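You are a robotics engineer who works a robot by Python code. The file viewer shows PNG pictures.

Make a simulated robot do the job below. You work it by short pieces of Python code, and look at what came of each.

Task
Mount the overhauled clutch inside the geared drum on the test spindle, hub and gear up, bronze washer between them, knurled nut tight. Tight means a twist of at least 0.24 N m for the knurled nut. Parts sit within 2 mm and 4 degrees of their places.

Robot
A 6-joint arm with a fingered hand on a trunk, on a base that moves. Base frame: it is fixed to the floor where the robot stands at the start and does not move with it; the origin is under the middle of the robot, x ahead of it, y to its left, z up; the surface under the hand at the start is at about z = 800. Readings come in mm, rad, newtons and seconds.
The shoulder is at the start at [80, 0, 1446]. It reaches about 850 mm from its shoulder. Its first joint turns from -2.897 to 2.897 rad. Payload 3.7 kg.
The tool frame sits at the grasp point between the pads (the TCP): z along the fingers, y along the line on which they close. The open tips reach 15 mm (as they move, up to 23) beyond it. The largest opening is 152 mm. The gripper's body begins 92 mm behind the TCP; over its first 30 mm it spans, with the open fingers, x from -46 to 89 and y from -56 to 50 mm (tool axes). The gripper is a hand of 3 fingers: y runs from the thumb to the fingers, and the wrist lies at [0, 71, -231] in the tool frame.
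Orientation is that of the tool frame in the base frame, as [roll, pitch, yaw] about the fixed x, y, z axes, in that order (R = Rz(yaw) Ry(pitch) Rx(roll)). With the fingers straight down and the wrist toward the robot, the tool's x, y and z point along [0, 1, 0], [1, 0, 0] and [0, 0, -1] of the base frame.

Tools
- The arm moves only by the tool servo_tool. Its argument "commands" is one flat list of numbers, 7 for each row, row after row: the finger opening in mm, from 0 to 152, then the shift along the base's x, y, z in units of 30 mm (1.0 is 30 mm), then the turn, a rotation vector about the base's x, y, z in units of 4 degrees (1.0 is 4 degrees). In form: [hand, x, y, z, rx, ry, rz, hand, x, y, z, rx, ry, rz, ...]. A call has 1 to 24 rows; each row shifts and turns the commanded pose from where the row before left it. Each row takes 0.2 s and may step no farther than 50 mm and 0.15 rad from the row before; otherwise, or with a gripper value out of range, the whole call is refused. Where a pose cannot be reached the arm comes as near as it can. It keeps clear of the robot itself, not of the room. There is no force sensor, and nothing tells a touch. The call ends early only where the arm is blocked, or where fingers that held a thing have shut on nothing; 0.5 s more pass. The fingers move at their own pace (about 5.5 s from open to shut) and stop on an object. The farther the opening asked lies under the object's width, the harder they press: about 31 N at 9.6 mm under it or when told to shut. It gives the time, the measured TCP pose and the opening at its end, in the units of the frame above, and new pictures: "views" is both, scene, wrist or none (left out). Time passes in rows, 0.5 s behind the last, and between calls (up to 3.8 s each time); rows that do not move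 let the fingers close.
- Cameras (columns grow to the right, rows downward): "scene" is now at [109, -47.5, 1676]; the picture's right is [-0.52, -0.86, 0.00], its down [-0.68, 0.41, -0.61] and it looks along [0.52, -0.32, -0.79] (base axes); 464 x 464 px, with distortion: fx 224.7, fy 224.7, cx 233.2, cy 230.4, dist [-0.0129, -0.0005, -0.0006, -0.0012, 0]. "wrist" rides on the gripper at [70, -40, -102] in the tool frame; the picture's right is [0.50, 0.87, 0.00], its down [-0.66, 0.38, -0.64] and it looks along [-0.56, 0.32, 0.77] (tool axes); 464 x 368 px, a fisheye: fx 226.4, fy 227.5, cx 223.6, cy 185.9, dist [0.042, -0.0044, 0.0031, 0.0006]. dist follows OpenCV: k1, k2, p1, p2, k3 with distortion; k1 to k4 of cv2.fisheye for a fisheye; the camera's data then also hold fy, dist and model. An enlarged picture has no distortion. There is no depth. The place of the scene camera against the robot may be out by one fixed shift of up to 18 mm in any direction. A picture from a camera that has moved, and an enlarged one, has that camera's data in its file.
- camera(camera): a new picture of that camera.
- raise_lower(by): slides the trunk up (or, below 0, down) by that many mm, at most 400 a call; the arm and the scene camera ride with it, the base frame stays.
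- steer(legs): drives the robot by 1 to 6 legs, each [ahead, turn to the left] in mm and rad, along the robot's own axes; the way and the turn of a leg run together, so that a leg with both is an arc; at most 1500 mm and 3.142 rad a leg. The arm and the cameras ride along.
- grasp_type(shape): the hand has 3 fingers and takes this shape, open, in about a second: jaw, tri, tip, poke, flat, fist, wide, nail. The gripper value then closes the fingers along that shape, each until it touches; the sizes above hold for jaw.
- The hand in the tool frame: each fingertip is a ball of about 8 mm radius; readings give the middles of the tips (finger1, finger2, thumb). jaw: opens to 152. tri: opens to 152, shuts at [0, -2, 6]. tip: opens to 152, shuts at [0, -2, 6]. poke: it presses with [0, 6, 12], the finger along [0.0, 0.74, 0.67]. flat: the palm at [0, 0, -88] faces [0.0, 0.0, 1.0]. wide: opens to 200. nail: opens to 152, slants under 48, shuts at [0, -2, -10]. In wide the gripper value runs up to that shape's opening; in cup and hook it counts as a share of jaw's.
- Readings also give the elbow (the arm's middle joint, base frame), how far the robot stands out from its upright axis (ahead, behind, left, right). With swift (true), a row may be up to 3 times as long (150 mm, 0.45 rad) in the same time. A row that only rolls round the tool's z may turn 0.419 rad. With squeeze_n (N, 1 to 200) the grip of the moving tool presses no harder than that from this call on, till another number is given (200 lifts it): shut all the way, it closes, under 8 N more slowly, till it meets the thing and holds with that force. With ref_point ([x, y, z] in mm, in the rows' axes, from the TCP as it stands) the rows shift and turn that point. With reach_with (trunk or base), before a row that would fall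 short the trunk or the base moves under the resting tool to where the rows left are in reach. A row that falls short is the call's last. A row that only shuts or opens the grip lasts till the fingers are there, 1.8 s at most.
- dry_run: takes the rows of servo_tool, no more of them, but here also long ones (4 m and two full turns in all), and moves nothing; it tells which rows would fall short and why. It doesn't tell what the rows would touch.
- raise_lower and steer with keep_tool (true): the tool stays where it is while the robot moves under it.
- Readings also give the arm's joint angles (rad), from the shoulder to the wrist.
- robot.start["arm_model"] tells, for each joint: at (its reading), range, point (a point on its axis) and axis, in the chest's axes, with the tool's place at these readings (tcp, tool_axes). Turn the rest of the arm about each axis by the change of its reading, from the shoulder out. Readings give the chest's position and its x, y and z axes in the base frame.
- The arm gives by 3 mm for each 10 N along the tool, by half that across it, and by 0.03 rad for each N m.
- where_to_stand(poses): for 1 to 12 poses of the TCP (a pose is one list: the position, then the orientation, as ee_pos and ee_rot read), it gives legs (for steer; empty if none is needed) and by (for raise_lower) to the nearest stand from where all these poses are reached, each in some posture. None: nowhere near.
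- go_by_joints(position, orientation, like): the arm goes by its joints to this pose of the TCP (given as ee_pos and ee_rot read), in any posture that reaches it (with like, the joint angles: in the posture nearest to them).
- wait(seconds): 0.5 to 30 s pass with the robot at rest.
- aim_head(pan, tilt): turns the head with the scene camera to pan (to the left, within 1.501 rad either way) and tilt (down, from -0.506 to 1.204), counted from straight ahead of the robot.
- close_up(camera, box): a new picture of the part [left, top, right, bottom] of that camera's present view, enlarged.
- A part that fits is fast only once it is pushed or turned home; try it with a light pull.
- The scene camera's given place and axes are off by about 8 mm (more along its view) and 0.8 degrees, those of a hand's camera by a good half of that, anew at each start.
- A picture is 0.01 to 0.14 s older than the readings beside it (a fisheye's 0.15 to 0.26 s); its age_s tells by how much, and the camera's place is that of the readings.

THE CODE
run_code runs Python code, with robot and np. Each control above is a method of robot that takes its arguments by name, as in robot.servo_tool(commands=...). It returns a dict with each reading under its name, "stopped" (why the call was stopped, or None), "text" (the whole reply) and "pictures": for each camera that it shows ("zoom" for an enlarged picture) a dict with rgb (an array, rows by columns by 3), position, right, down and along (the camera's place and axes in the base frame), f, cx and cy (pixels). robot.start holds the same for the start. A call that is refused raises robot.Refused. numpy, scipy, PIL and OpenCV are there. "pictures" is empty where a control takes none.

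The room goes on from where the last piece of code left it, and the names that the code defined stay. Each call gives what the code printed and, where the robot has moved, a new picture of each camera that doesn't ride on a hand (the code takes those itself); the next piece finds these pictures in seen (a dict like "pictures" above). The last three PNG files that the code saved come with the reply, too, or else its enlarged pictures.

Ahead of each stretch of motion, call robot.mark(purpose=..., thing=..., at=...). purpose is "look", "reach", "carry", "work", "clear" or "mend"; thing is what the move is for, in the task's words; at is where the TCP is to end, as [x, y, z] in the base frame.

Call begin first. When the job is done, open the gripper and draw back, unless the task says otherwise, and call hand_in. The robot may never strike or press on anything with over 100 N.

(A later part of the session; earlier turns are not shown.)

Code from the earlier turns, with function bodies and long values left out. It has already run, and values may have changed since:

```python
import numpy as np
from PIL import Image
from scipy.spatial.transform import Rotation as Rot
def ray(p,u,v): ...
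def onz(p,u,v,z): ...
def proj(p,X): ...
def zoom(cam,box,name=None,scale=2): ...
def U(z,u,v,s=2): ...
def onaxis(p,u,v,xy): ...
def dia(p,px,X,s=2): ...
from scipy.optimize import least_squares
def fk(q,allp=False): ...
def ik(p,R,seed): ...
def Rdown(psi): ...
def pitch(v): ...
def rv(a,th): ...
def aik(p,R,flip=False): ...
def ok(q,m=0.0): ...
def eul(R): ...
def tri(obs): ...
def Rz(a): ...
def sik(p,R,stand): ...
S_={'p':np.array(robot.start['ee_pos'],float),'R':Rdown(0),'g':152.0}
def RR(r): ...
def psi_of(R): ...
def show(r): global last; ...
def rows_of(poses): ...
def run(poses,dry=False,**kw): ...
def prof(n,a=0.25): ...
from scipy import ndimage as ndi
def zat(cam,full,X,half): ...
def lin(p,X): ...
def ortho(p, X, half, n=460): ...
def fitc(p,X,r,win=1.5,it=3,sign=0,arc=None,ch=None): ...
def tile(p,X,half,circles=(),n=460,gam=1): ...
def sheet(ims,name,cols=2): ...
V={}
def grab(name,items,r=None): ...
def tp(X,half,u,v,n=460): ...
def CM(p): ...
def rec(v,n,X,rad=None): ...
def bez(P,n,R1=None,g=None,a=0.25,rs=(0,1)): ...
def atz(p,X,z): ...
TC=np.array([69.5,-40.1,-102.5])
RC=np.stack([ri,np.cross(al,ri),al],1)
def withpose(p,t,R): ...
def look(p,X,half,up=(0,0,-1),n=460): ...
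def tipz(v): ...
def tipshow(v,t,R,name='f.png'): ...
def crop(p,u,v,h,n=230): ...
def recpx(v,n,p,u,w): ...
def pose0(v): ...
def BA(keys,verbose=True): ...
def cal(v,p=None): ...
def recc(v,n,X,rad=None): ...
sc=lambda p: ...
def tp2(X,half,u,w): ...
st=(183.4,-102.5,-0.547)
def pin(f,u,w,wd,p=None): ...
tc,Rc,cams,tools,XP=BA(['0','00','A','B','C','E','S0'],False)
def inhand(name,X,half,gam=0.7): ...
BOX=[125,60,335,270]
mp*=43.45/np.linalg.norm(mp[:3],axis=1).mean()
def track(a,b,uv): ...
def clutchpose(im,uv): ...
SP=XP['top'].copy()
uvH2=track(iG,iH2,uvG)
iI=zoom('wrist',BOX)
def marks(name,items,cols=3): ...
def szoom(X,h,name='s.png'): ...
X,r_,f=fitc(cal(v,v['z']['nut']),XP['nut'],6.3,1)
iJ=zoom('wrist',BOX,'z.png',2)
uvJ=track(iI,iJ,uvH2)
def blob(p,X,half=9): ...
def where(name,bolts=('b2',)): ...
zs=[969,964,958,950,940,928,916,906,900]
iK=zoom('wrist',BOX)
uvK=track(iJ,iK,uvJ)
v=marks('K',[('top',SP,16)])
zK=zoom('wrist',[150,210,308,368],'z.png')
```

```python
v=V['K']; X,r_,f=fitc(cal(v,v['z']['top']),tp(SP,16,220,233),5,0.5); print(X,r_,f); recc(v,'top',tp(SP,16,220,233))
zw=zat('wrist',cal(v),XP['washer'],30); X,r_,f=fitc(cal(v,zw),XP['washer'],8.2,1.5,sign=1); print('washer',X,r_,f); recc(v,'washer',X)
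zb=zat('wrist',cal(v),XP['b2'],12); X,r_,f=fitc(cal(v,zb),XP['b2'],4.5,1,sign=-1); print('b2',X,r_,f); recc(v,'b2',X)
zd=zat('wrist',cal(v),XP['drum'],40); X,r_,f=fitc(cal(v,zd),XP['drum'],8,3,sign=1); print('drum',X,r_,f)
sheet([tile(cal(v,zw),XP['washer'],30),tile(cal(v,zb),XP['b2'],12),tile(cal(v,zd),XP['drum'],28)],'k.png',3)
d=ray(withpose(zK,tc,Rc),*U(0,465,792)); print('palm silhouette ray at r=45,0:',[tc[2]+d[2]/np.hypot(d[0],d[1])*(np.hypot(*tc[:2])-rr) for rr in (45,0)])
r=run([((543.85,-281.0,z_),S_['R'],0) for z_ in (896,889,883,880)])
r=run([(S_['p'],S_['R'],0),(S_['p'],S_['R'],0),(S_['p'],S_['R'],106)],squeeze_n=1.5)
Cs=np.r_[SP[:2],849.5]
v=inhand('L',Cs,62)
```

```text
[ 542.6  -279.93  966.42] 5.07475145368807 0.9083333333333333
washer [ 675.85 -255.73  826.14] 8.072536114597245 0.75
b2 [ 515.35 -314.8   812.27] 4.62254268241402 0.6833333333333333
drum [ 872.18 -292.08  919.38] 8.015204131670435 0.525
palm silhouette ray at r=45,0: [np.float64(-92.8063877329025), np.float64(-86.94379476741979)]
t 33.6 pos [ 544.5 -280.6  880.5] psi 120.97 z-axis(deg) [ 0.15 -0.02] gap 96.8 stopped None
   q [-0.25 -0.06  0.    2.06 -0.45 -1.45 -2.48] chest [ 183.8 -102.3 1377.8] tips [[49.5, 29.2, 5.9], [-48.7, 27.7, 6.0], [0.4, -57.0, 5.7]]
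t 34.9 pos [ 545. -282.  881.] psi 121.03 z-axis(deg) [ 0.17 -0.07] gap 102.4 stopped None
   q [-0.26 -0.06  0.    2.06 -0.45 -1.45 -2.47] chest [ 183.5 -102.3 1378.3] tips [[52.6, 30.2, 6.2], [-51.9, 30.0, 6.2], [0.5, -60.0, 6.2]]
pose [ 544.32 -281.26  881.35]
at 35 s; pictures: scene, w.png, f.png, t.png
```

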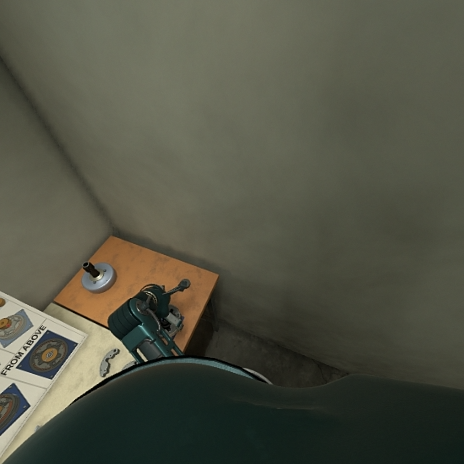

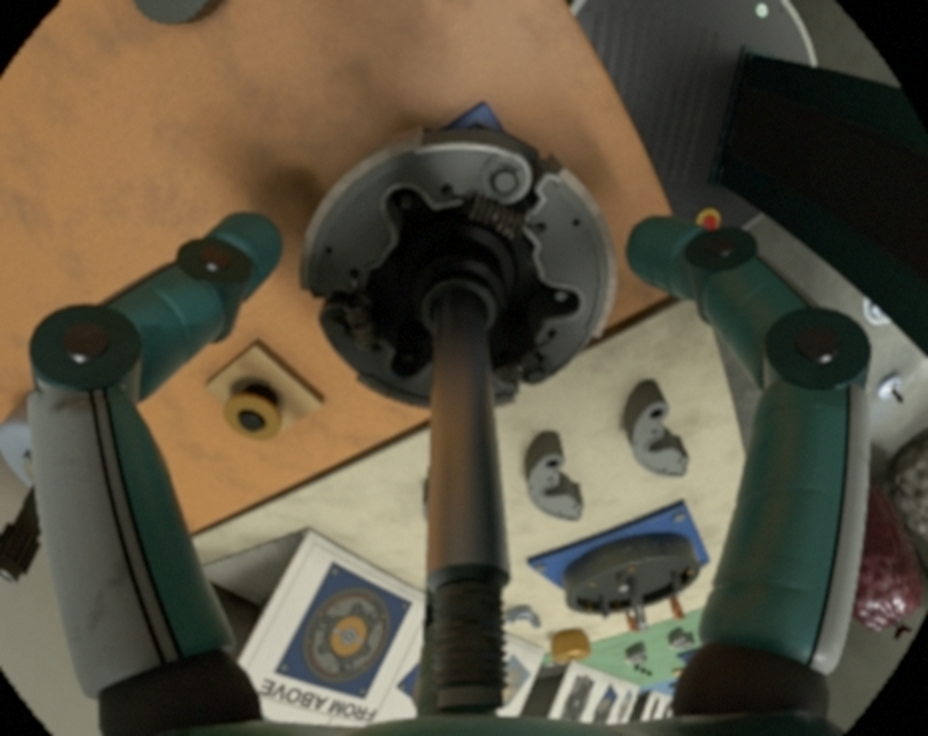

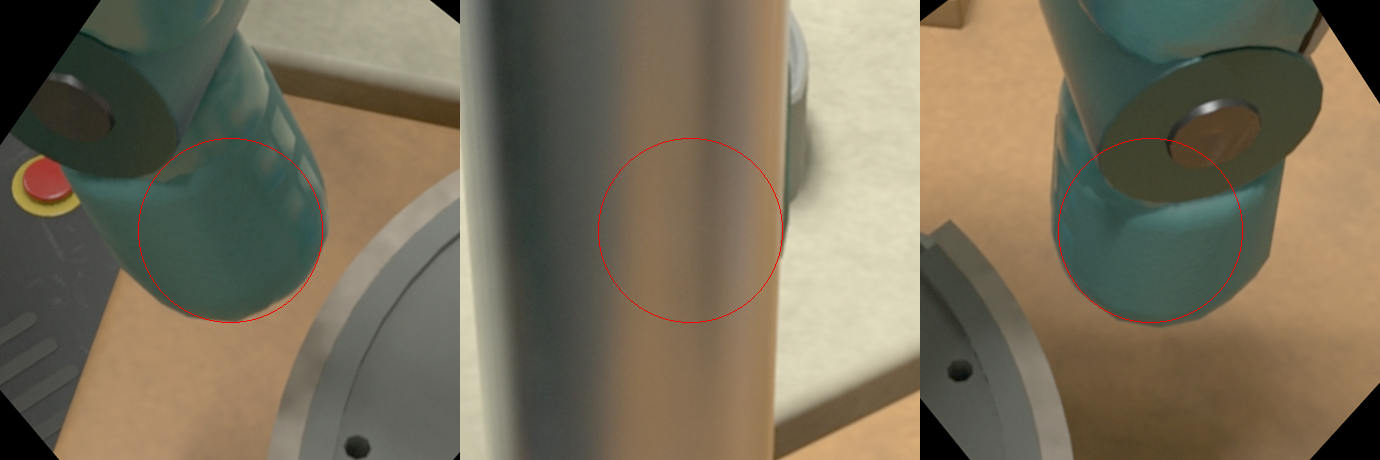

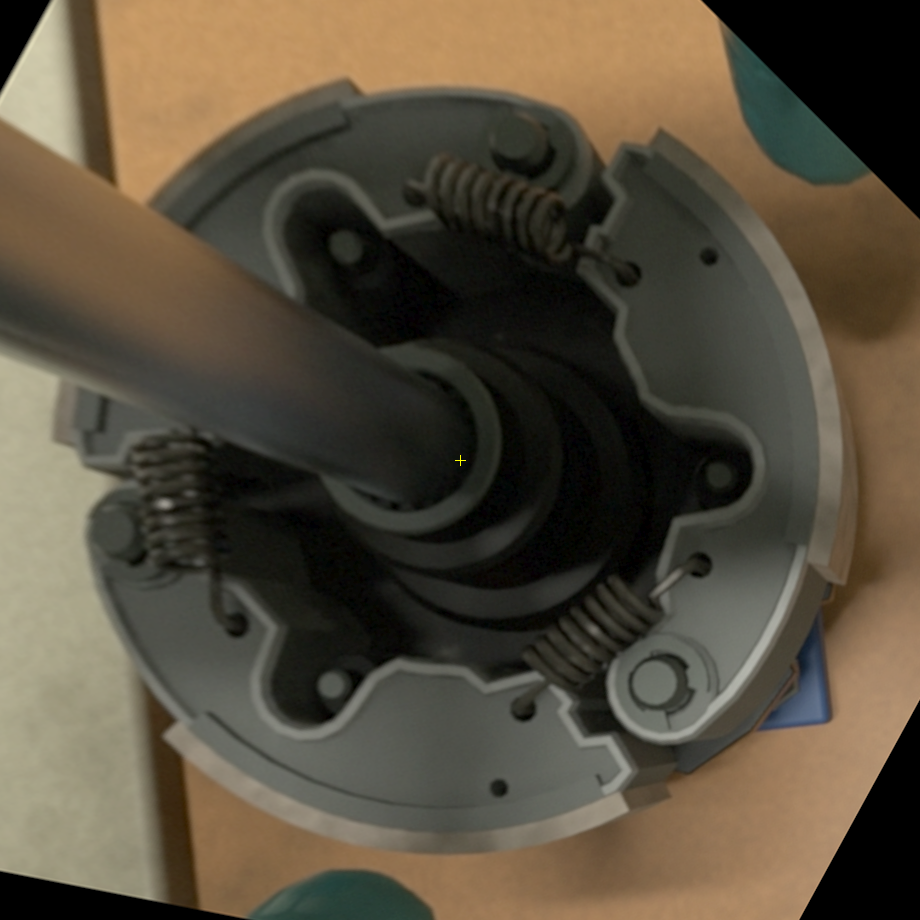

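```python
v=V['L']; pc=cal(v,v['z']['h'])
ob=np.array([tp2(Cs,62,*q) for q in [(709,257),(499,788),(629,272),(700,565),(523,709),(236,625)]]); uv=np.stack(lin(pc,ob),1); m_=mp[[0,1,3,4,5,6]]
o=least_squares(lambda x:(np.stack(lin(pc,x[:3]+m_@Rz(x[3]).T),1)-uv).ravel(),[*Cs,0.6]); print(o.x,o.fun.std())
zw=zat('wrist',cal(v),XP['washer']-[0,0,8],42); X,r_,f=fitc(cal(v,zw),XP['washer'],8.2,1.5,sign=1); print('washer',X,r_,f); recc(v,'washer',X)
zt=zoom('wrist',[190,275,280,365])
a,ex,ey=look(cal(v,zt),SP-[0,0,11],16,up=(0,0,1),n=920); Image.fromarray((255*(a/255.)**0.55).astype('u1')).save('z.png'); print(ey)
a,ex,ey=look(cal(v,zw),XP['washer']-[0,0,8],32,up=(0,0,1),n=920); Image.fromarray((255*(a/255.)**0.7).astype('u1')).save('z2.png'); print(ey)
tc,Rc,cams,tools,XP=BA(['0','00','A','B','C','E','I','K','S0'],False); print(tc-TC,{n:XP[n] for n in ('top','collar','washer','drum','nut','hub','h1')})
```

```text
[ 541.78 -281.04  852.35    0.56] 0.3057723710900096
washer [ 675.7  -255.17  826.14] 8.177987317575395 0.7083333333333334
[-0.13 -0.26 -0.96]
[-0.56 -0.31 -0.77]
[-4.93  0.3   5.68] {'top': array([ 542.78, -280.61,  966.65]), 'collar': array([ 542.74, -280.58,  828.43]), 'washer': array([ 676.13, -255.71,  826.05]), 'drum': array([ 868.32, -292.63,  919.43]), 'nut': array([ 572.67, -425.06,  818.11]), 'hub': array([ 710.46, -375.53,  834.22]), 'h1': array([ 700.13, -417.77,  824.32])}
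at 35 s; pictures: z.png, z2.png
```

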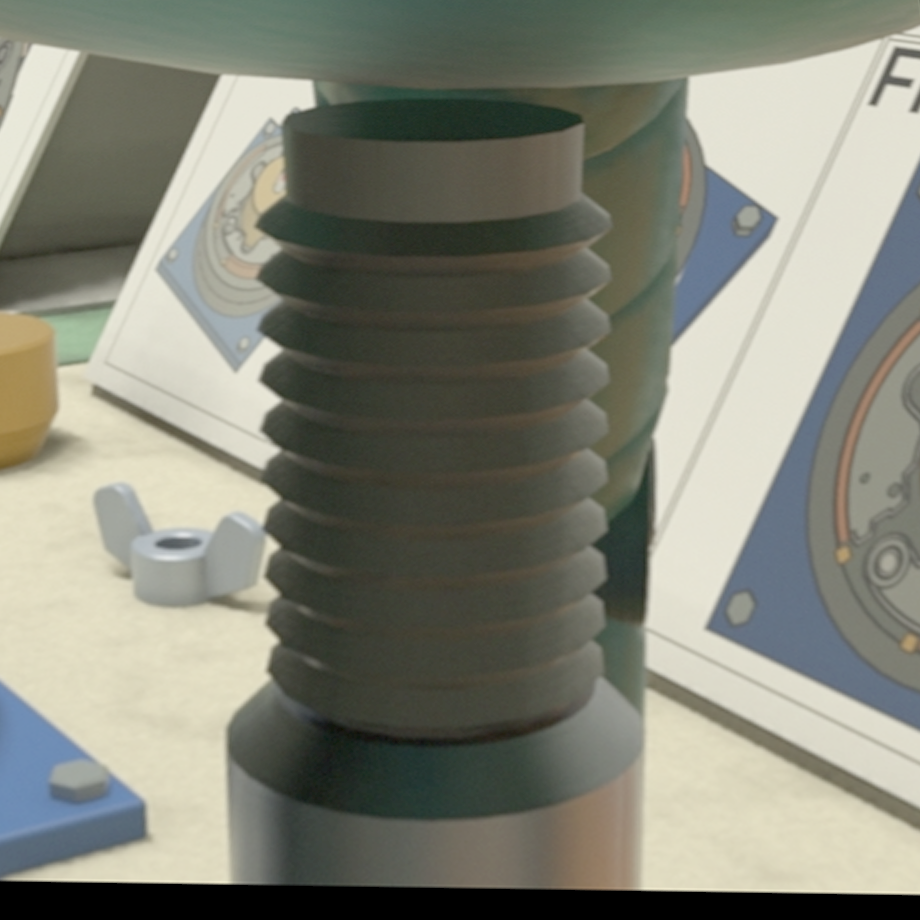

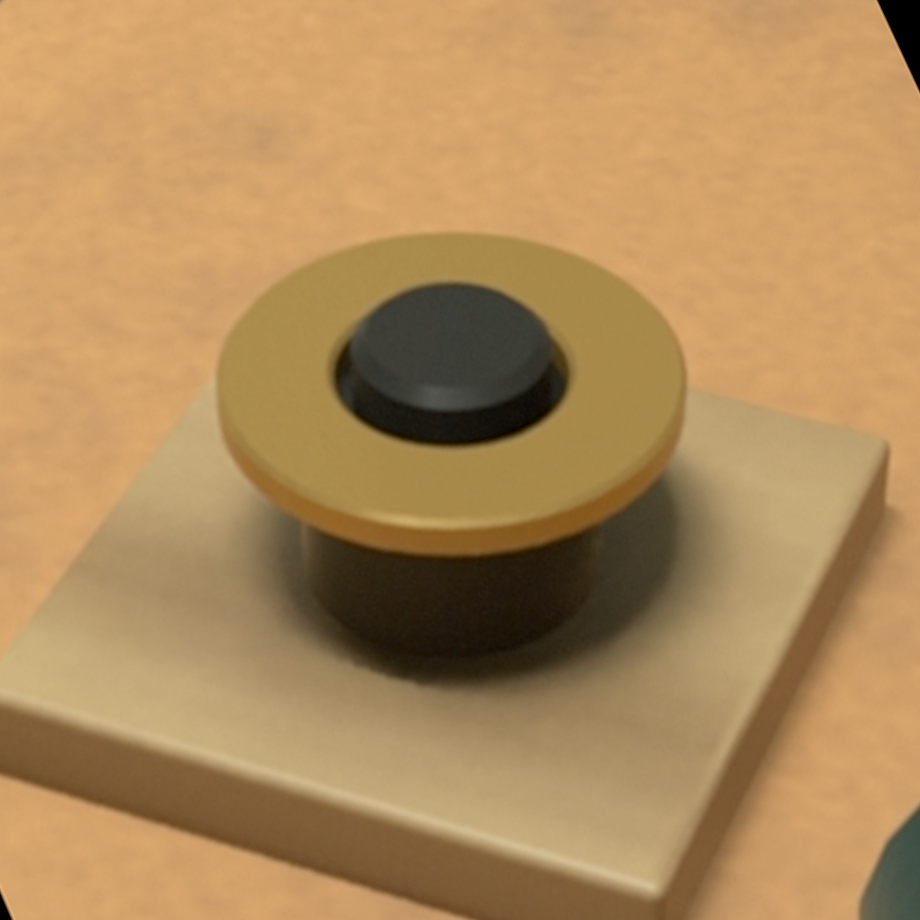

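```python
SP=XP['top'].copy(); Wp=XP['washer'].copy()
S_['p']=np.array([544.0,-281.2,880.8])
poses=bez([(544,-281.2,990),(540,-282,1050),(680,-255,1050),(Wp[0],Wp[1],930),(Wp[0],Wp[1],830.6)],18,g=48,a=0.28)
poses=[(p,R,106 if i<4 else 48) for i,(p,R,_) in enumerate(poses)]
for i,(p,R,g_) in enumerate(poses):
    rho=(max(48,106-27.6*0.2*max(0,i-2))+16)/2; f1=p+R@np.array([rho*.866,rho*.5,6])
    print(p,round(rho),'finger1 to spindle',np.hypot(*(f1-SP)[:2]).round(),(f1[2]-9-SP[2]).round(),ok(sik(p,R,st+(1378.3,)),0.02))
run(poses,dry=True)
```

```text
[ 544.   -281.2   883.67] 61 finger1 to spindle 60.0 -98.0 True
[ 544.   -281.2   892.27] 61 finger1 to spindle 60.0 -89.0 True
[ 544.07 -281.19  906.61] 61 finger1 to spindle 60.0 -75.0 True
[ 544.66 -281.07  926.67] 58 finger1 to spindle 56.0 -55.0 True
[ 547.24 -280.58  952.33] 55 finger1 to spindle 51.0 -29.0 True
[ 555.01 -279.09  980.04] 53 finger1 to spindle 40.0 -2.0 True
[ 571.96 -275.82 1002.85] 50 finger1 to spindle 21.0 21.0 True
[ 598.46 -270.71 1011.54] 47 finger1 to spindle 12.0 30.0 True
[ 625.15 -265.56 1002.79] 44 finger1 to spindle 41.0 21.0 True
[ 645.73 -261.59  983.11] 42 finger1 to spindle 64.0 1.0 True
[ 659.79 -258.88  958.09] 39 finger1 to spindle 81.0 -24.0 True
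[ 668.57 -257.18  930.64] 36 finger1 to spindle 92.0 -51.0 True
[ 673.46 -256.23  902.19] 33 finger1 to spindle 100.0 -79.0 True
[ 675.48 -255.84  876.47] 32 finger1 to spindle 104.0 -105.0 True
[ 676.05 -255.72  856.41] 32 finger1 to spindle 104.0 -125.0 True
[ 676.13 -255.71  842.07] 32 finger1 to spindle 104.0 -140.0 True
[ 676.13 -255.71  833.47] 32 finger1 to spindle 104.0 -148.0 True
[ 676.13 -255.71  830.6 ] 32 finger1 to spindle 104.0 -151.0 True
rows 18 max step 28.882659831169384 0.0
every row is in reach
fingertips at the last pose, as now bent (base frame): [[616.0, -257.0, 824.0], [705.0, -203.0, 824.0], [707.0, -308.0, 824.0]]
at 35 s; pictures: scene
```

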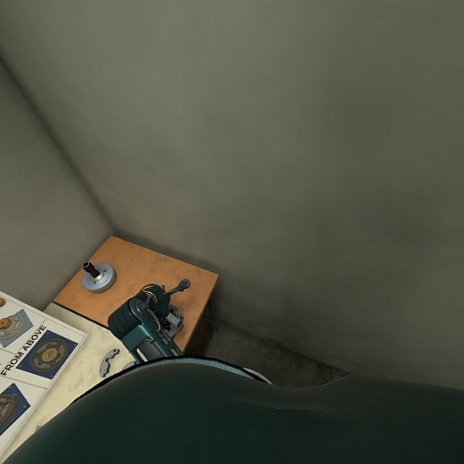

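```python
robot.mark(purpose='reach',thing='bronze washer',at=[float(Wp[0]),float(Wp[1]),830.6])
r=run(poses,squeeze_n=10)
v=inhand('M',Wp,36)
print(fitc(cal(v,v['z']['h']),Wp,8.2,1.5,sign=1),fitc(cal(v,v['z']['h']),Wp,16,1.0))
```

```text
t 39.0 pos [ 676.3 -254.7  830.8] psi 120.97 z-axis(deg) [ 0.11 -0.18] gap 48.5 stopped None
   q [-0.41  0.28  0.    1.43 -0.56 -1.27 -2.2 ] chest [ 183.4 -102.3 1378.3] tips [[28.1, 16.5, 6.2], [-28.3, 16.2, 6.4], [0.1, -33.3, 5.5]]
pose [ 676.47 -254.76  830.73]
(array([ 676.02, -255.09,  826.05]), np.float64(8.413390379550705), np.float64(0.9083333333333333)) (array([ 676.08, -255.43,  826.05]), np.float64(15.867173829029033), np.float64(0.7))
at 39 s; pictures: scene, w.png, f.png, t.png
```

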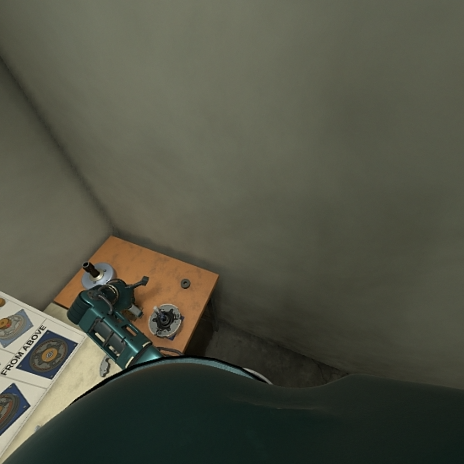

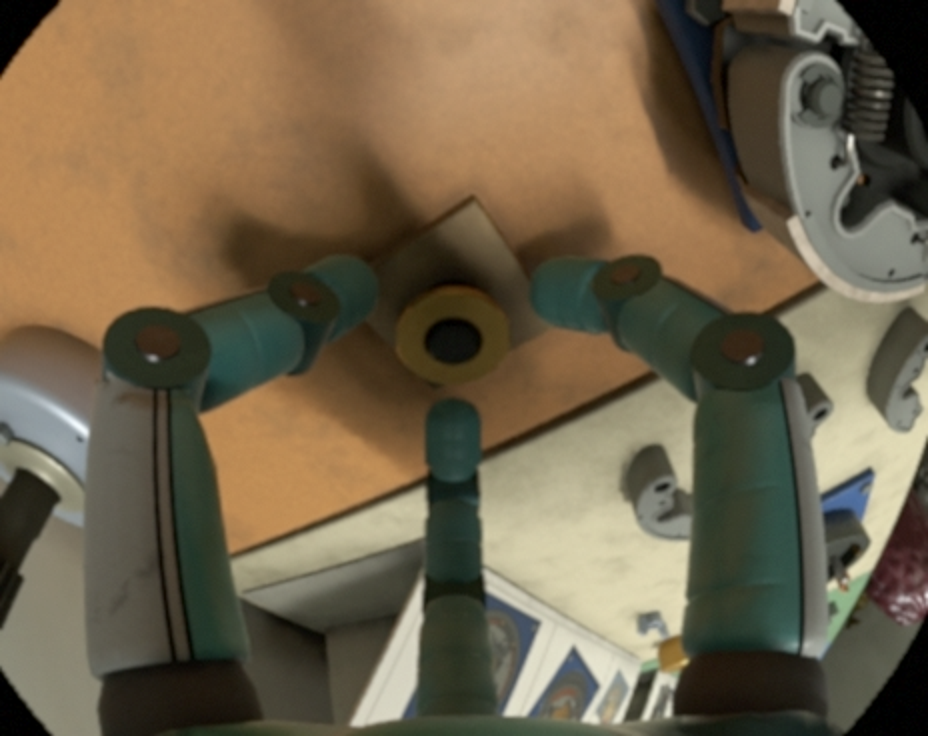

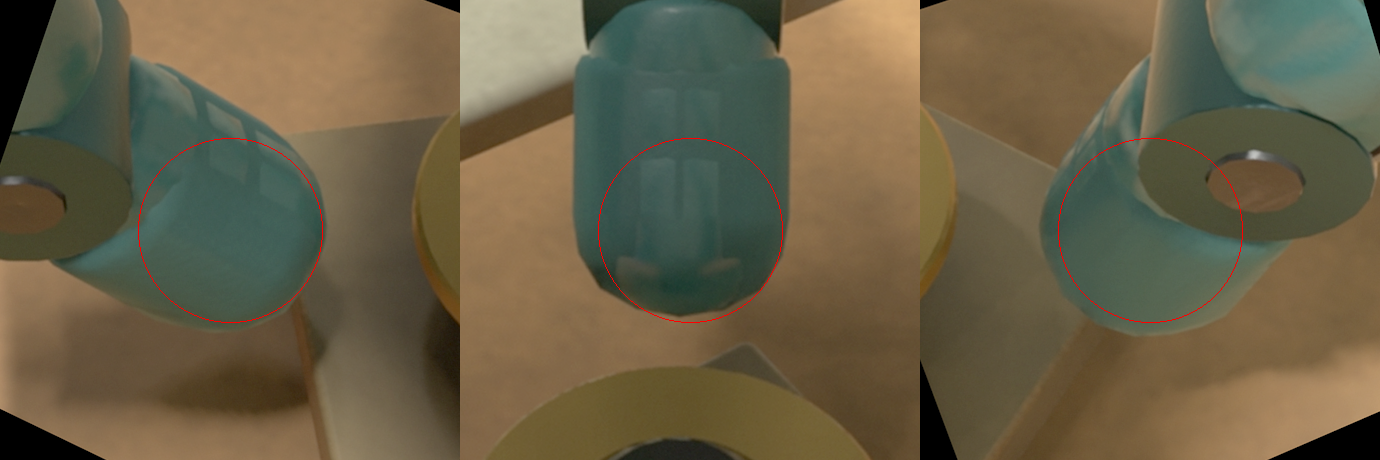

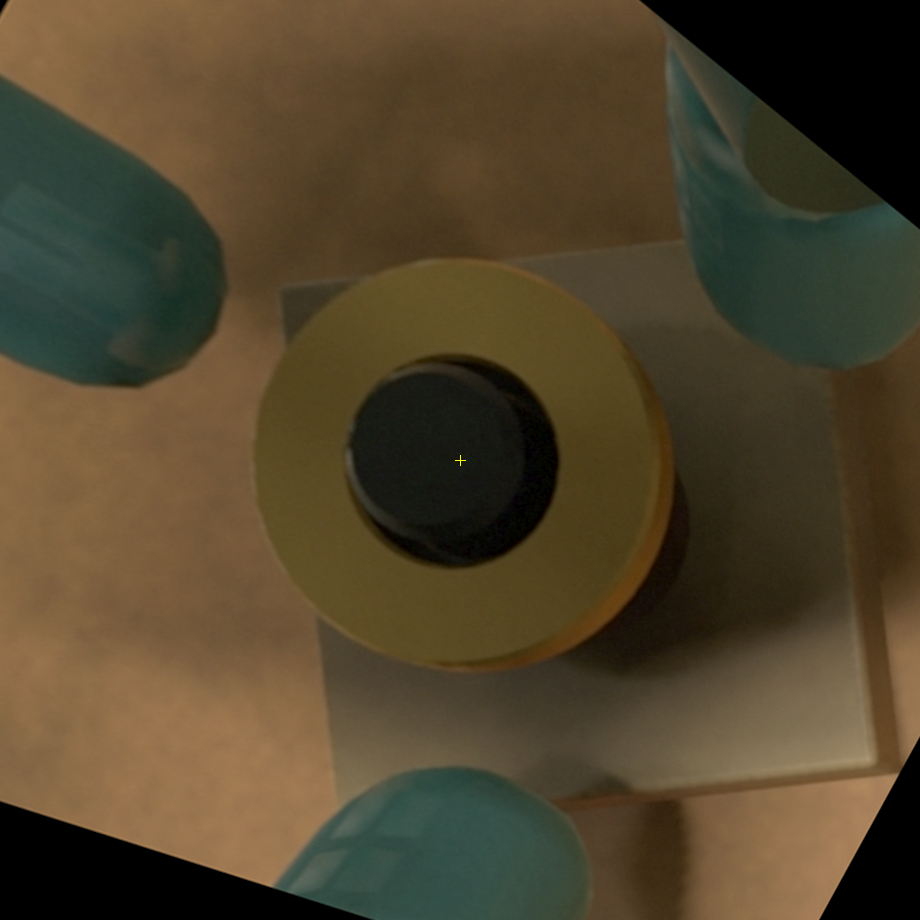

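```python
sM=szoom(np.r_[SP[:2],880],28)
WB=[170,110,285,225]
def washerpose(im,x0=(0,0,4.7,0,0),rad=(8.3,15.95)):
    p=withpose(im,tc,Rc); img=ndi.gaussian_filter(im['rgb'].astype(float),(1,1,0)); yv=(img[...,0]+img[...,1])/2-img[...,2]-1.5*abs(img[...,0]-img[...,1]*1.17)
    x=np.array(x0,float); an=np.radians(np.arange(0,360,4.))
    for win in (2.5,1.5,0.8):
        R=Rot.from_rotvec([x[3],x[4],0]).as_matrix(); rays=[]; rs=[]
        for r0,sg in zip(rad,(1,-1)):
            rr=np.linspace(r0-win,r0+win,61); P=x[:3]+np.stack([np.outer(np.cos(an),rr),np.outer(np.sin(an),rr),np.zeros((len(an),61))],-1)@R.T; u,w=lin(p,P)
            k=(sg*ndi.gaussian_filter1d(ndi.map_coordinates(yv,[w,u],order=1),2,axis=1,order=1)).argmax(1); rays+=list(P[np.arange(len(an)),k]-tc); rs+=[r0]*len(an)
        rays=np.array(rays); rs=np.array(rs)
        def f(x):
            n=Rot.from_rotvec([x[3],x[4],0]).as_matrix()[:,2]; Q=tc+rays*(((x[:3]-tc)@n)/(rays@n))[:,None]; return np.linalg.norm(Q-x[:3],axis=1)-rs
        o=least_squares(f,x,loss='cauchy',f_scale=0.1); x=o.x
    print('washer top centre in tool',x[:3],'tilt',np.degrees(x[3:]),'inl',np.mean(abs(o.fun)<0.2)); return x
i0=zoom('wrist',WB); washerpose(i0)
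S_['p']=np.array([676.4,-254.9,830.7])
r=run([(S_['p'],S_['R'],0)],squeeze_n=8)
i1=zoom('wrist',WB); x1=washerpose(i1)
ims=[i0,i1]
if np.hypot(*x1[3:])<0.12 and 24<r['finger_gap']<35:
    robot.mark(purpose='carry',thing='bronze washer',at=[542.8,-280.6,880])
    r=run(bez([S_['p']+[0,0,14]],3,g=0,a=0.4))
    i2=zoom('wrist',WB); x2=washerpose(i2); ims.append(i2)
sheet([Image.fromarray((255*(x['rgb']/255.)**0.7).astype('u1')) for x in ims],'t.png',3)
```

```text
washer top centre in tool [ 0.75 -0.13  4.59] tilt [0.16 0.35] inl 0.7055555555555556
t 40.5 pos [ 675.8 -254.8  830.8] psi 121.09 z-axis(deg) [ 0.11 -0.18] gap 27.9 stopped None
   q [-0.41  0.28  0.    1.43 -0.56 -1.28 -2.2 ] chest [ 183.4 -102.3 1378.3] tips [[17.1, 10.1, 6.2], [-18.0, 10.6, 4.9], [0.2, -23.6, 6.6]]
washer top centre in tool [ 0.56 -1.16  3.47] tilt [-0.31 -0.03] inl 0.6666666666666666
t 41.5 pos [ 675.9 -255.8  844.2] psi 120.97 z-axis(deg) [ 0.11 -0.18] gap 28.0 stopped None
   q [-0.41  0.28  0.    1.48 -0.55 -1.32 -2.22] chest [ 183.5 -102.3 1378.3] tips [[17.1, 10.1, 6.2], [-18.0, 10.6, 4.9], [0.2, -23.6, 6.6]]
washer top centre in tool [ 0.31 -1.12  3.52] tilt [-0.92  0.95] inl 0.5111111111111111
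at 42 s; pictures: scene, s.png, t.png
```

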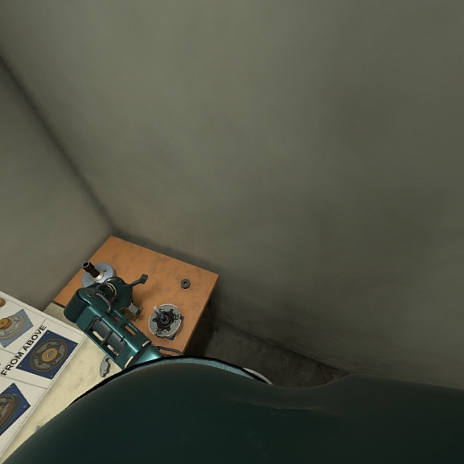

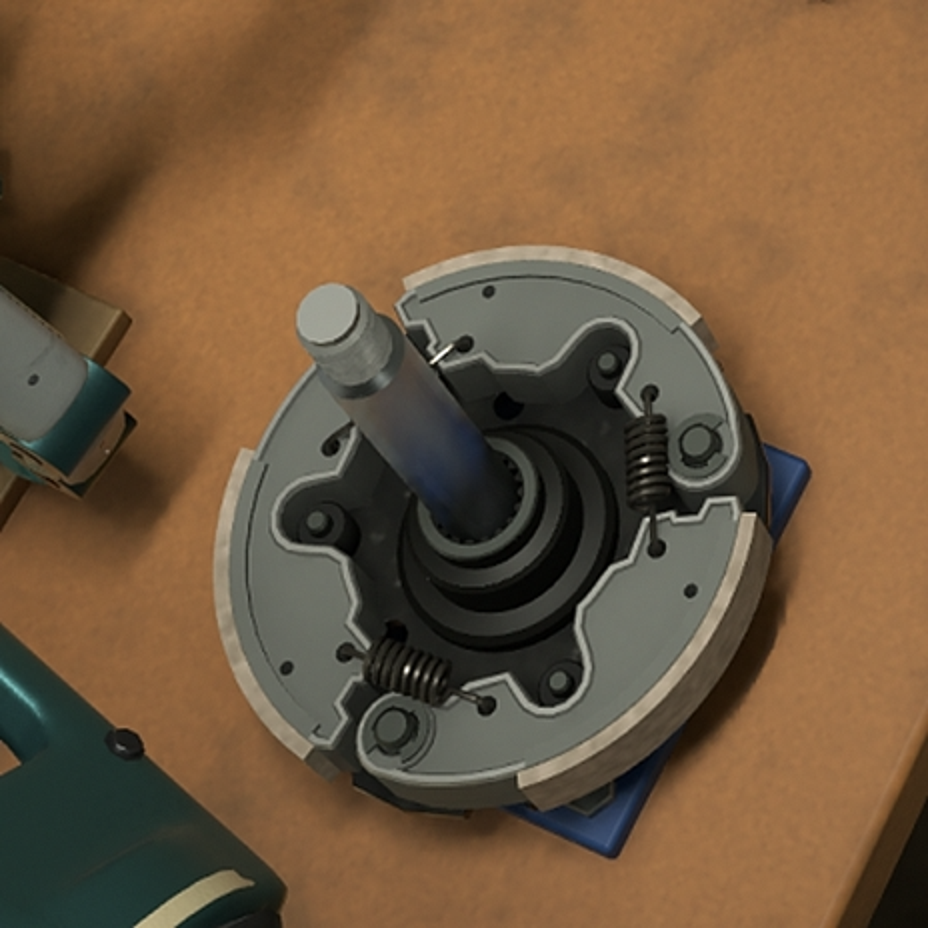

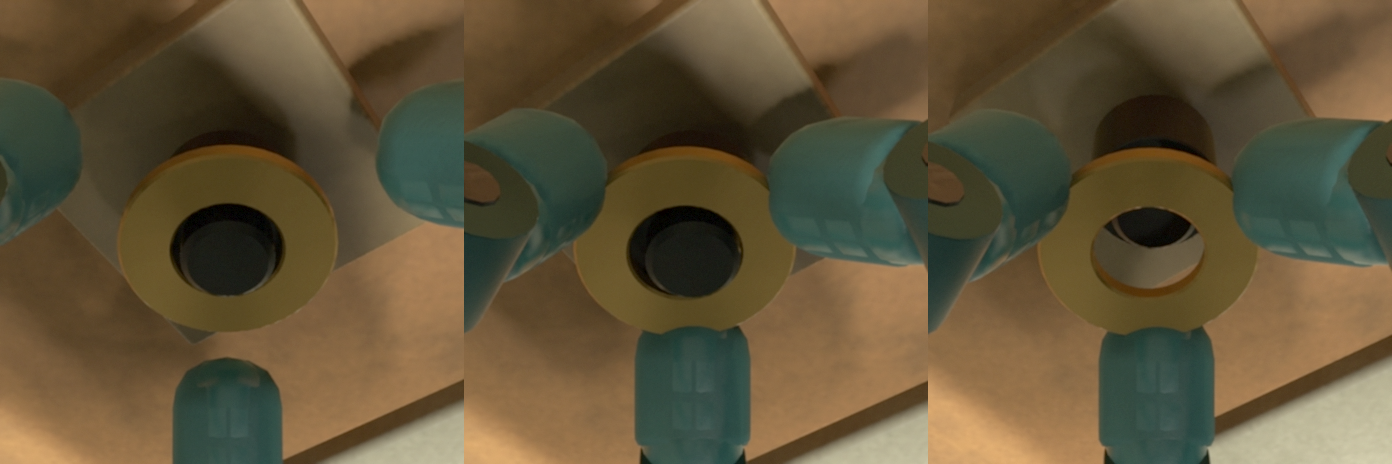

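```python
S_['p']=np.array([676.2,-255.2,844.5])
poses=bez([(676.2,-255.2,960),(672,-256,1040),(542.3,-279.7,1040),(542.3,-279.7,982)],15,g=0,a=0.3)
for p,R,_ in poses:
    f1=p+R@np.array([19,11,6]); f1d=p+R@np.array([34,20,-17]); f1k=p+R@np.array([52,30,-46])
    print(p,[(np.hypot(*(f-SP)[:2]).round(),(f[2]-10-SP[2]).round()) for f in (f1,f1d,f1k)],ok(sik(p,R,st+(1378.3,)),0.02))
clear=min(np.hypot(np.hypot(*((p+R@np.array(f))-SP)[:2]),max(0,(p+R@np.array(f))[2]-SP[2])) for p,R,_ in poses for f in ([19,11,6],[34,20,-17],[52,30,-46])); print(clear)
assert clear>20
r=run(poses)
i3=zoom('wrist',WB,'z.png'); x3=washerpose(i3,x2)
v=marks('N',[('top',SP,20),('cl',np.r_[SP[:2],851.5],62),('nut',XP['nut'],26)])
```

```text
[ 676.2  -255.2   847.53] [(np.float64(114.0), np.float64(-135.0)), (np.float64(97.0), np.float64(-112.0)), (np.float64(77.0), np.float64(-83.0))] True
[ 676.17 -255.21  856.6 ] [(np.float64(114.0), np.float64(-126.0)), (np.float64(97.0), np.float64(-103.0)), (np.float64(77.0), np.float64(-74.0))] True
[ 676.   -255.24  871.73] [(np.float64(114.0), np.float64(-111.0)), (np.float64(97.0), np.float64(-88.0)), (np.float64(77.0), np.float64(-59.0))] True
[ 675.28 -255.37  892.9 ] [(np.float64(113.0), np.float64(-90.0)), (np.float64(96.0), np.float64(-67.0)), (np.float64(76.0), np.float64(-38.0))] True
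[ 673.02 -255.79  919.26] [(np.float64(111.0), np.float64(-63.0)), (np.float64(94.0), np.float64(-40.0)), (np.float64(74.0), np.float64(-11.0))] True
[ 668.05 -256.7   946.01] [(np.float64(106.0), np.float64(-37.0)), (np.float64(89.0), np.float64(-14.0)), (np.float64(69.0), np.float64(15.0))] True
[ 658.91 -258.37  971.55] [(np.float64(97.0), np.float64(-11.0)), (np.float64(80.0), np.float64(12.0)), (np.float64(60.0), np.float64(41.0))] True
[ 643.96 -261.11  994.03] [(np.float64(82.0), np.float64(11.0)), (np.float64(65.0), np.float64(34.0)), (np.float64(45.0), np.float64(63.0))] True
[ 622.74 -264.99 1010.41] [(np.float64(60.0), np.float64(28.0)), (np.float64(43.0), np.float64(51.0)), (np.float64(25.0), np.float64(80.0))] True
[ 597.19 -269.67 1018.08] [(np.float64(34.0), np.float64(35.0)), (np.float64(18.0), np.float64(58.0)), (np.float64(11.0), np.float64(87.0))] True
[ 571.4  -274.38 1015.86] [(np.float64(9.0), np.float64(33.0)), (np.float64(12.0), np.float64(56.0)), (np.float64(32.0), np.float64(85.0))] True
[ 553.17 -277.71 1005.97] [(np.float64(12.0), np.float64(23.0)), (np.float64(29.0), np.float64(46.0)), (np.float64(50.0), np.float64(75.0))] True
[ 544.53 -279.29  993.81] [(np.float64(20.0), np.float64(11.0)), (np.float64(38.0), np.float64(34.0)), (np.float64(58.0), np.float64(63.0))] True
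[ 542.44 -279.68  985.02] [(np.float64(22.0), np.float64(2.0)), (np.float64(40.0), np.float64(25.0)), (np.float64(60.0), np.float64(54.0))] True
[ 542.3 -279.7  982. ] [(np.float64(22.0), np.float64(-1.0)), (np.float64(40.0), np.float64(22.0)), (np.float64(61.0), np.float64(51.0))] True
24.309605664054818
t 44.8 pos [ 540.7 -280.4  982.7] psi 121.09 z-axis(deg) [ 0.05 -0.08] gap 28.0 stopped None
   q [-0.26  0.08  0.    2.33 -0.47 -1.83 -2.66] chest [ 183.4 -102.3 1378.3] tips [[17.1, 10.1, 6.2], [-18.0, 10.6, 4.9], [-0.2, -22.8, 6.4]]
washer top centre in tool [-0.36 -0.65  4.54] tilt [-0.11 -0.58] inl 0.4666666666666667
pose [ 540.85 -280.22  982.78] ['top', 'cl', 'nut']
at 45 s; pictures: scene, z.png, w.png, t.png
```

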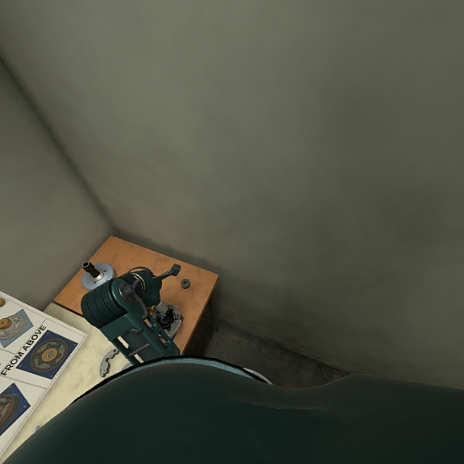

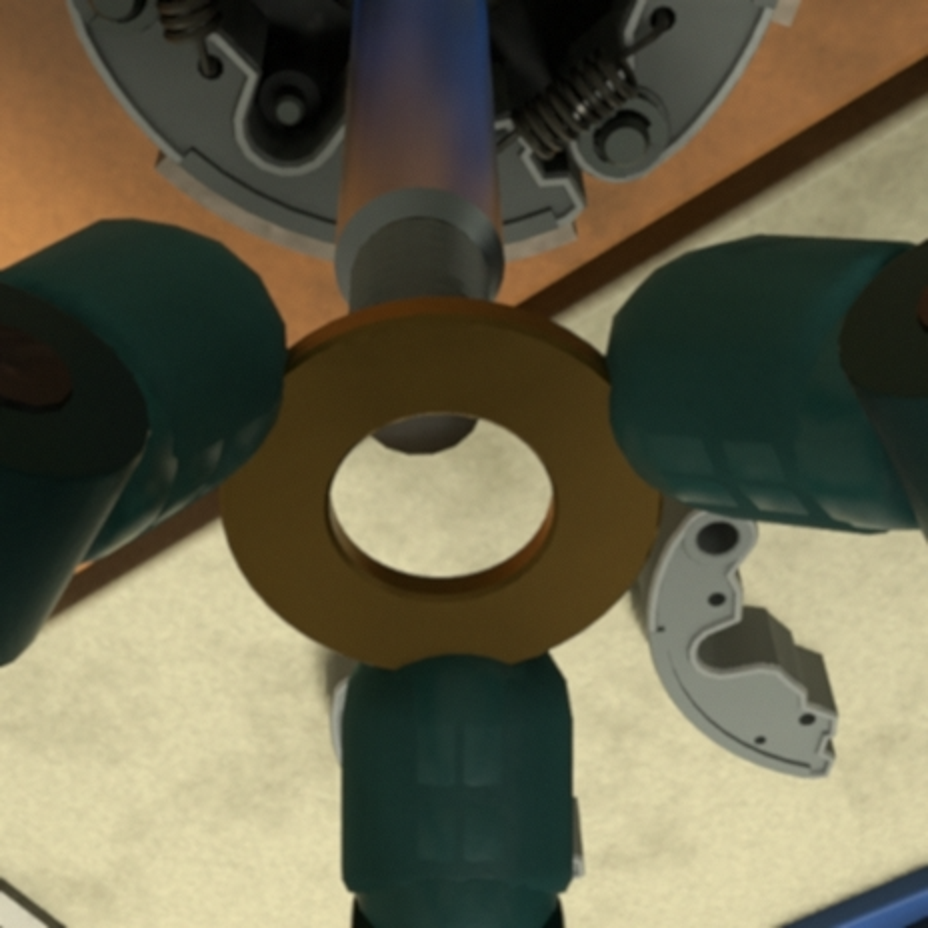

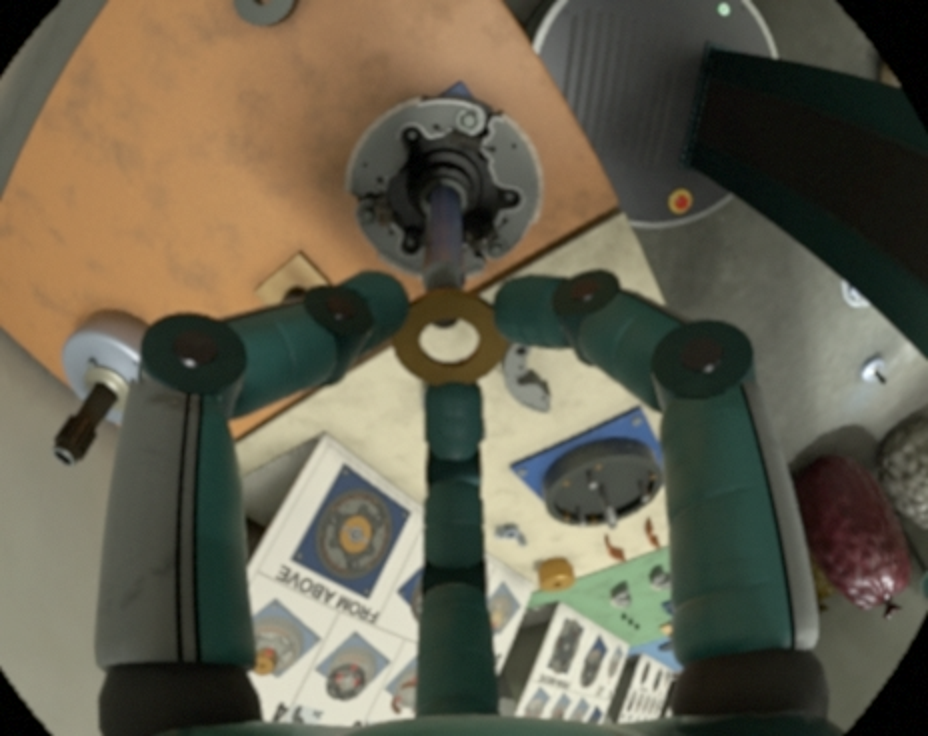

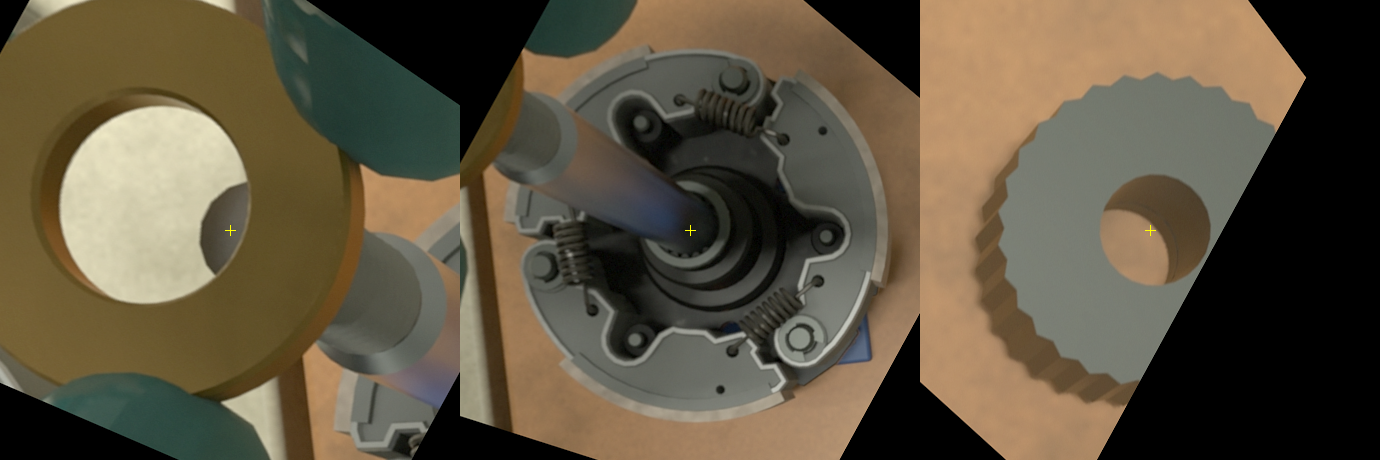

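```python
def refresh():
    global last
    f=robot.camera(camera='wrist')['pictures']['wrist']; Rb=CM(f)@RC.T; pe=f['position']-Rb@TC; print('camera-derived pose',pe,round(psi_of(Rb),2),np.degrees(Rb[:2,2]))
refresh()
i3=zoom('wrist',WB,'z.png'); x3=washerpose(i3,x2)
v=marks('N',[('top',SP,20),('cl',np.r_[SP[:2],851.5],62),('nut',XP['nut'],26)])
pz=cal(v,i3)
print('shoulder',fitc(pz,SP-[0,0,23.5],7.5,2.5,arc=range(150,330,3)))
```

```text
camera-derived pose [ 540.99 -280.05  982.87] 120.96 [0.13 0.06]
washer top centre in tool [ 0.4  -1.03  3.4 ] tilt [0.71 0.99] inl 0.48333333333333334
pose [ 540.85 -280.22  982.78] ['top', 'cl', 'nut']
shoulder (array([ 543.11, -279.96,  943.15]), np.float64(6.78963901685382), np.float64(0.6333333333333333))
at 45 s; pictures: z.png, w.png, t.png
```

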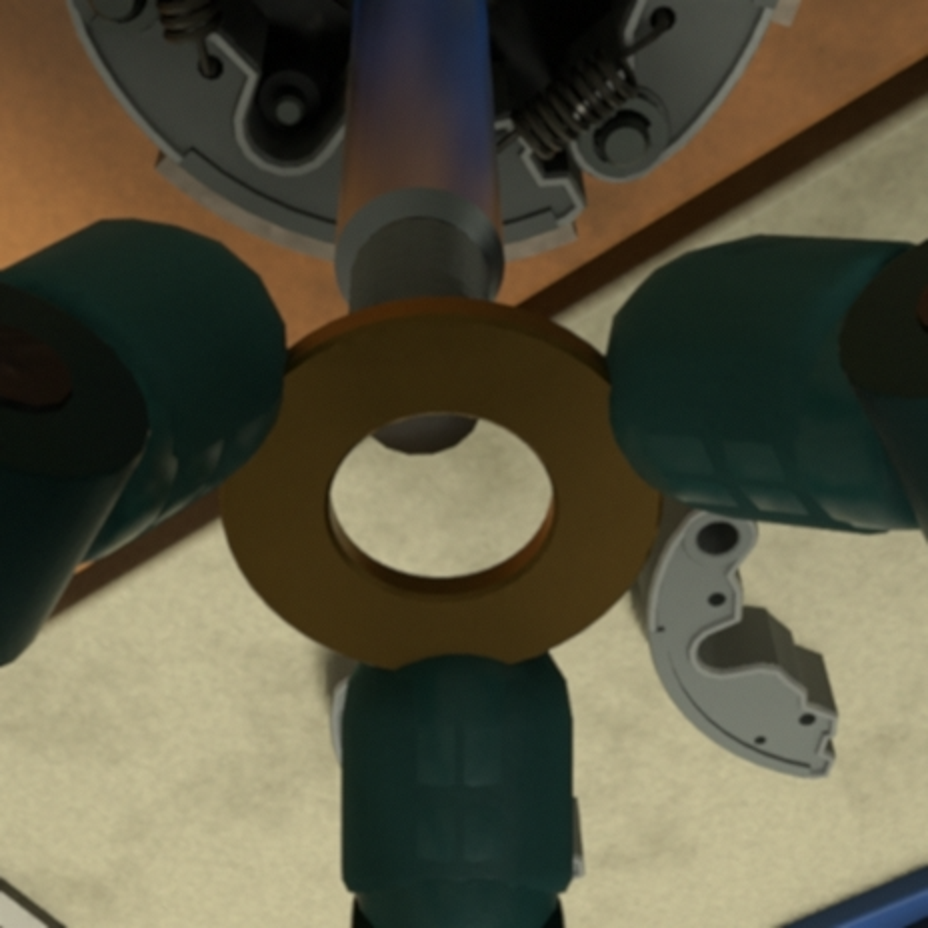

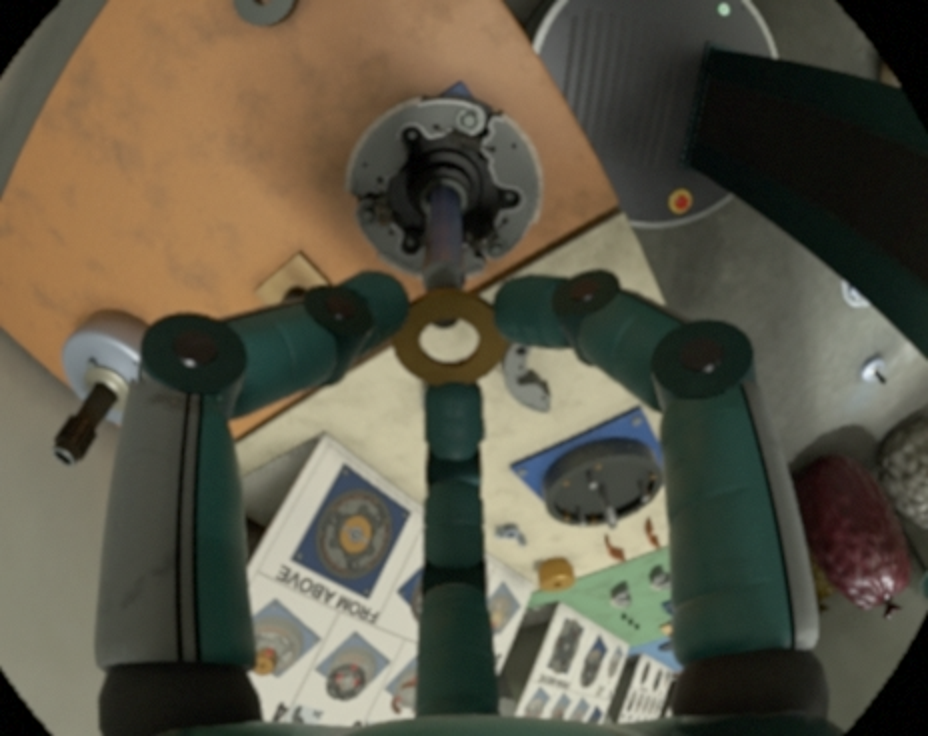

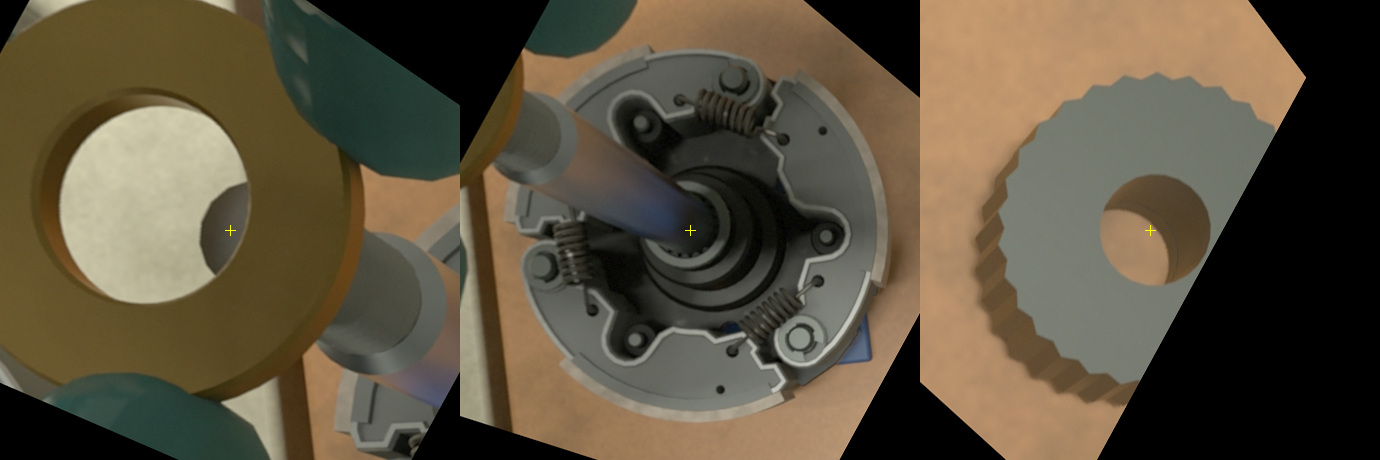

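```python
v=V['N']
E_=np.array([tp(SP,20,*q) for q in [(246,183),(232,186),(219,194),(205,214),(200,238),(206,262),(216,274)]])
o=least_squares(lambda x:np.linalg.norm(E_[:,:2]-x,axis=1)-5,SP[:2]+[0,-2]); print(o.x,o.fun); recc(v,'top',np.r_[o.x,SP[2]])
X,r_,f=fitc(cal(v,v['z']['nut']),XP['nut'],6.3,1); recc(v,'nut',X)
for i,q in enumerate([(822,131),(720,389),(784,139),(819,281),(732,351),(593,310)]):
    recc(v,'c%d'%i,tp(*v['it']['cl'],*q)); 
pL=cal(V['L']); 
for i,(u,w) in enumerate(uv): recc(V['L'],'c%d'%i,pL['position']+100*ray(cal(V['L'],V['L']['z']['h']),u,w))
ims=[]
for n,r0,sg,h in [('drum',8,1,22),('n1',4.6,-1,14),('n2',4.6,-1,14),('k1',4,1,14)]:
    z_=cal(v,zat('wrist',cal(v),XP[n],h*1.5)); X,r_,f=fitc(z_,XP[n],r0,2.5,sign=sg,it=4); print(n,X-XP[n],r_,f); ims.append(tile(z_,XP[n],h,[(X,r_)],n=300))
    if f>0.5: recc(v,n,X)
sheet(ims,'k.png',4)
tc,Rc,cams,tools,XP=BA(['0','00','A','B','C','E','I','K','L','N','S0'],False); print(tc-TC,{n:XP[n] for n in ('top','collar','washer','drum','nut','h1','c0','c1','c2','c3','c4','c5')})
pt,Rt=tools['N']; print(pt,np.degrees(Rt[:2,2]),'spindle in tool',Rt.T@(XP['top']-pt)); x3=washerpose(i3,x2)
print('shift needed',XP['top']-(pt+Rt@x3[:3]))
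```

```text
[ 542.1  -283.09] [-0.16  0.    0.07  0.04  0.05  0.01 -0.14]
drum [-1.73 -1.25  0.  ] 8.122103094282807 0.925
n1 [-0.5  -1.26  0.  ] 4.9333022594279035 0.7
n2 [-0.43 -0.49  0.  ] 5.080464371115702 0.65
k1 [ 0.38 -1.15  0.  ] 2.7439556940044856 0.4166666666666667
[-5.39  0.17  5.67] {'top': array([ 542.78, -281.27,  966.31]), 'collar': array([ 542.74, -281.23,  828.71]), 'washer': array([ 675.87, -256.08,  826.05]), 'drum': array([ 867.87, -292.74,  919.24]), 'nut': array([ 572.99, -425.38,  818.11]), 'h1': array([ 700.14, -417.94,  824.36]), 'c0': array([ 569.46, -315.6 ,  852.36]), 'c1': array([ 499.78, -288.13,  852.54]), 'c2': array([ 566.95, -305.53,  853.54]), 'c3': array([ 528.73, -315.04,  854.53]), 'c4': array([ 510.11, -291.41,  852.81]), 'c5': array([ 521.05, -254.21,  853.25])}
[ 540.79 -279.22  983.8 ] [ 0.04 -0.06] spindle in tool [-0.66 -2.75 17.49]
washer top centre in tool [ 0.41 -1.34  3.13] tilt [1.13 2.3 ] inl 0.5277777777777778
shift needed [  1.65  -0.68 -14.36]
at 45 s; pictures: k.png
```

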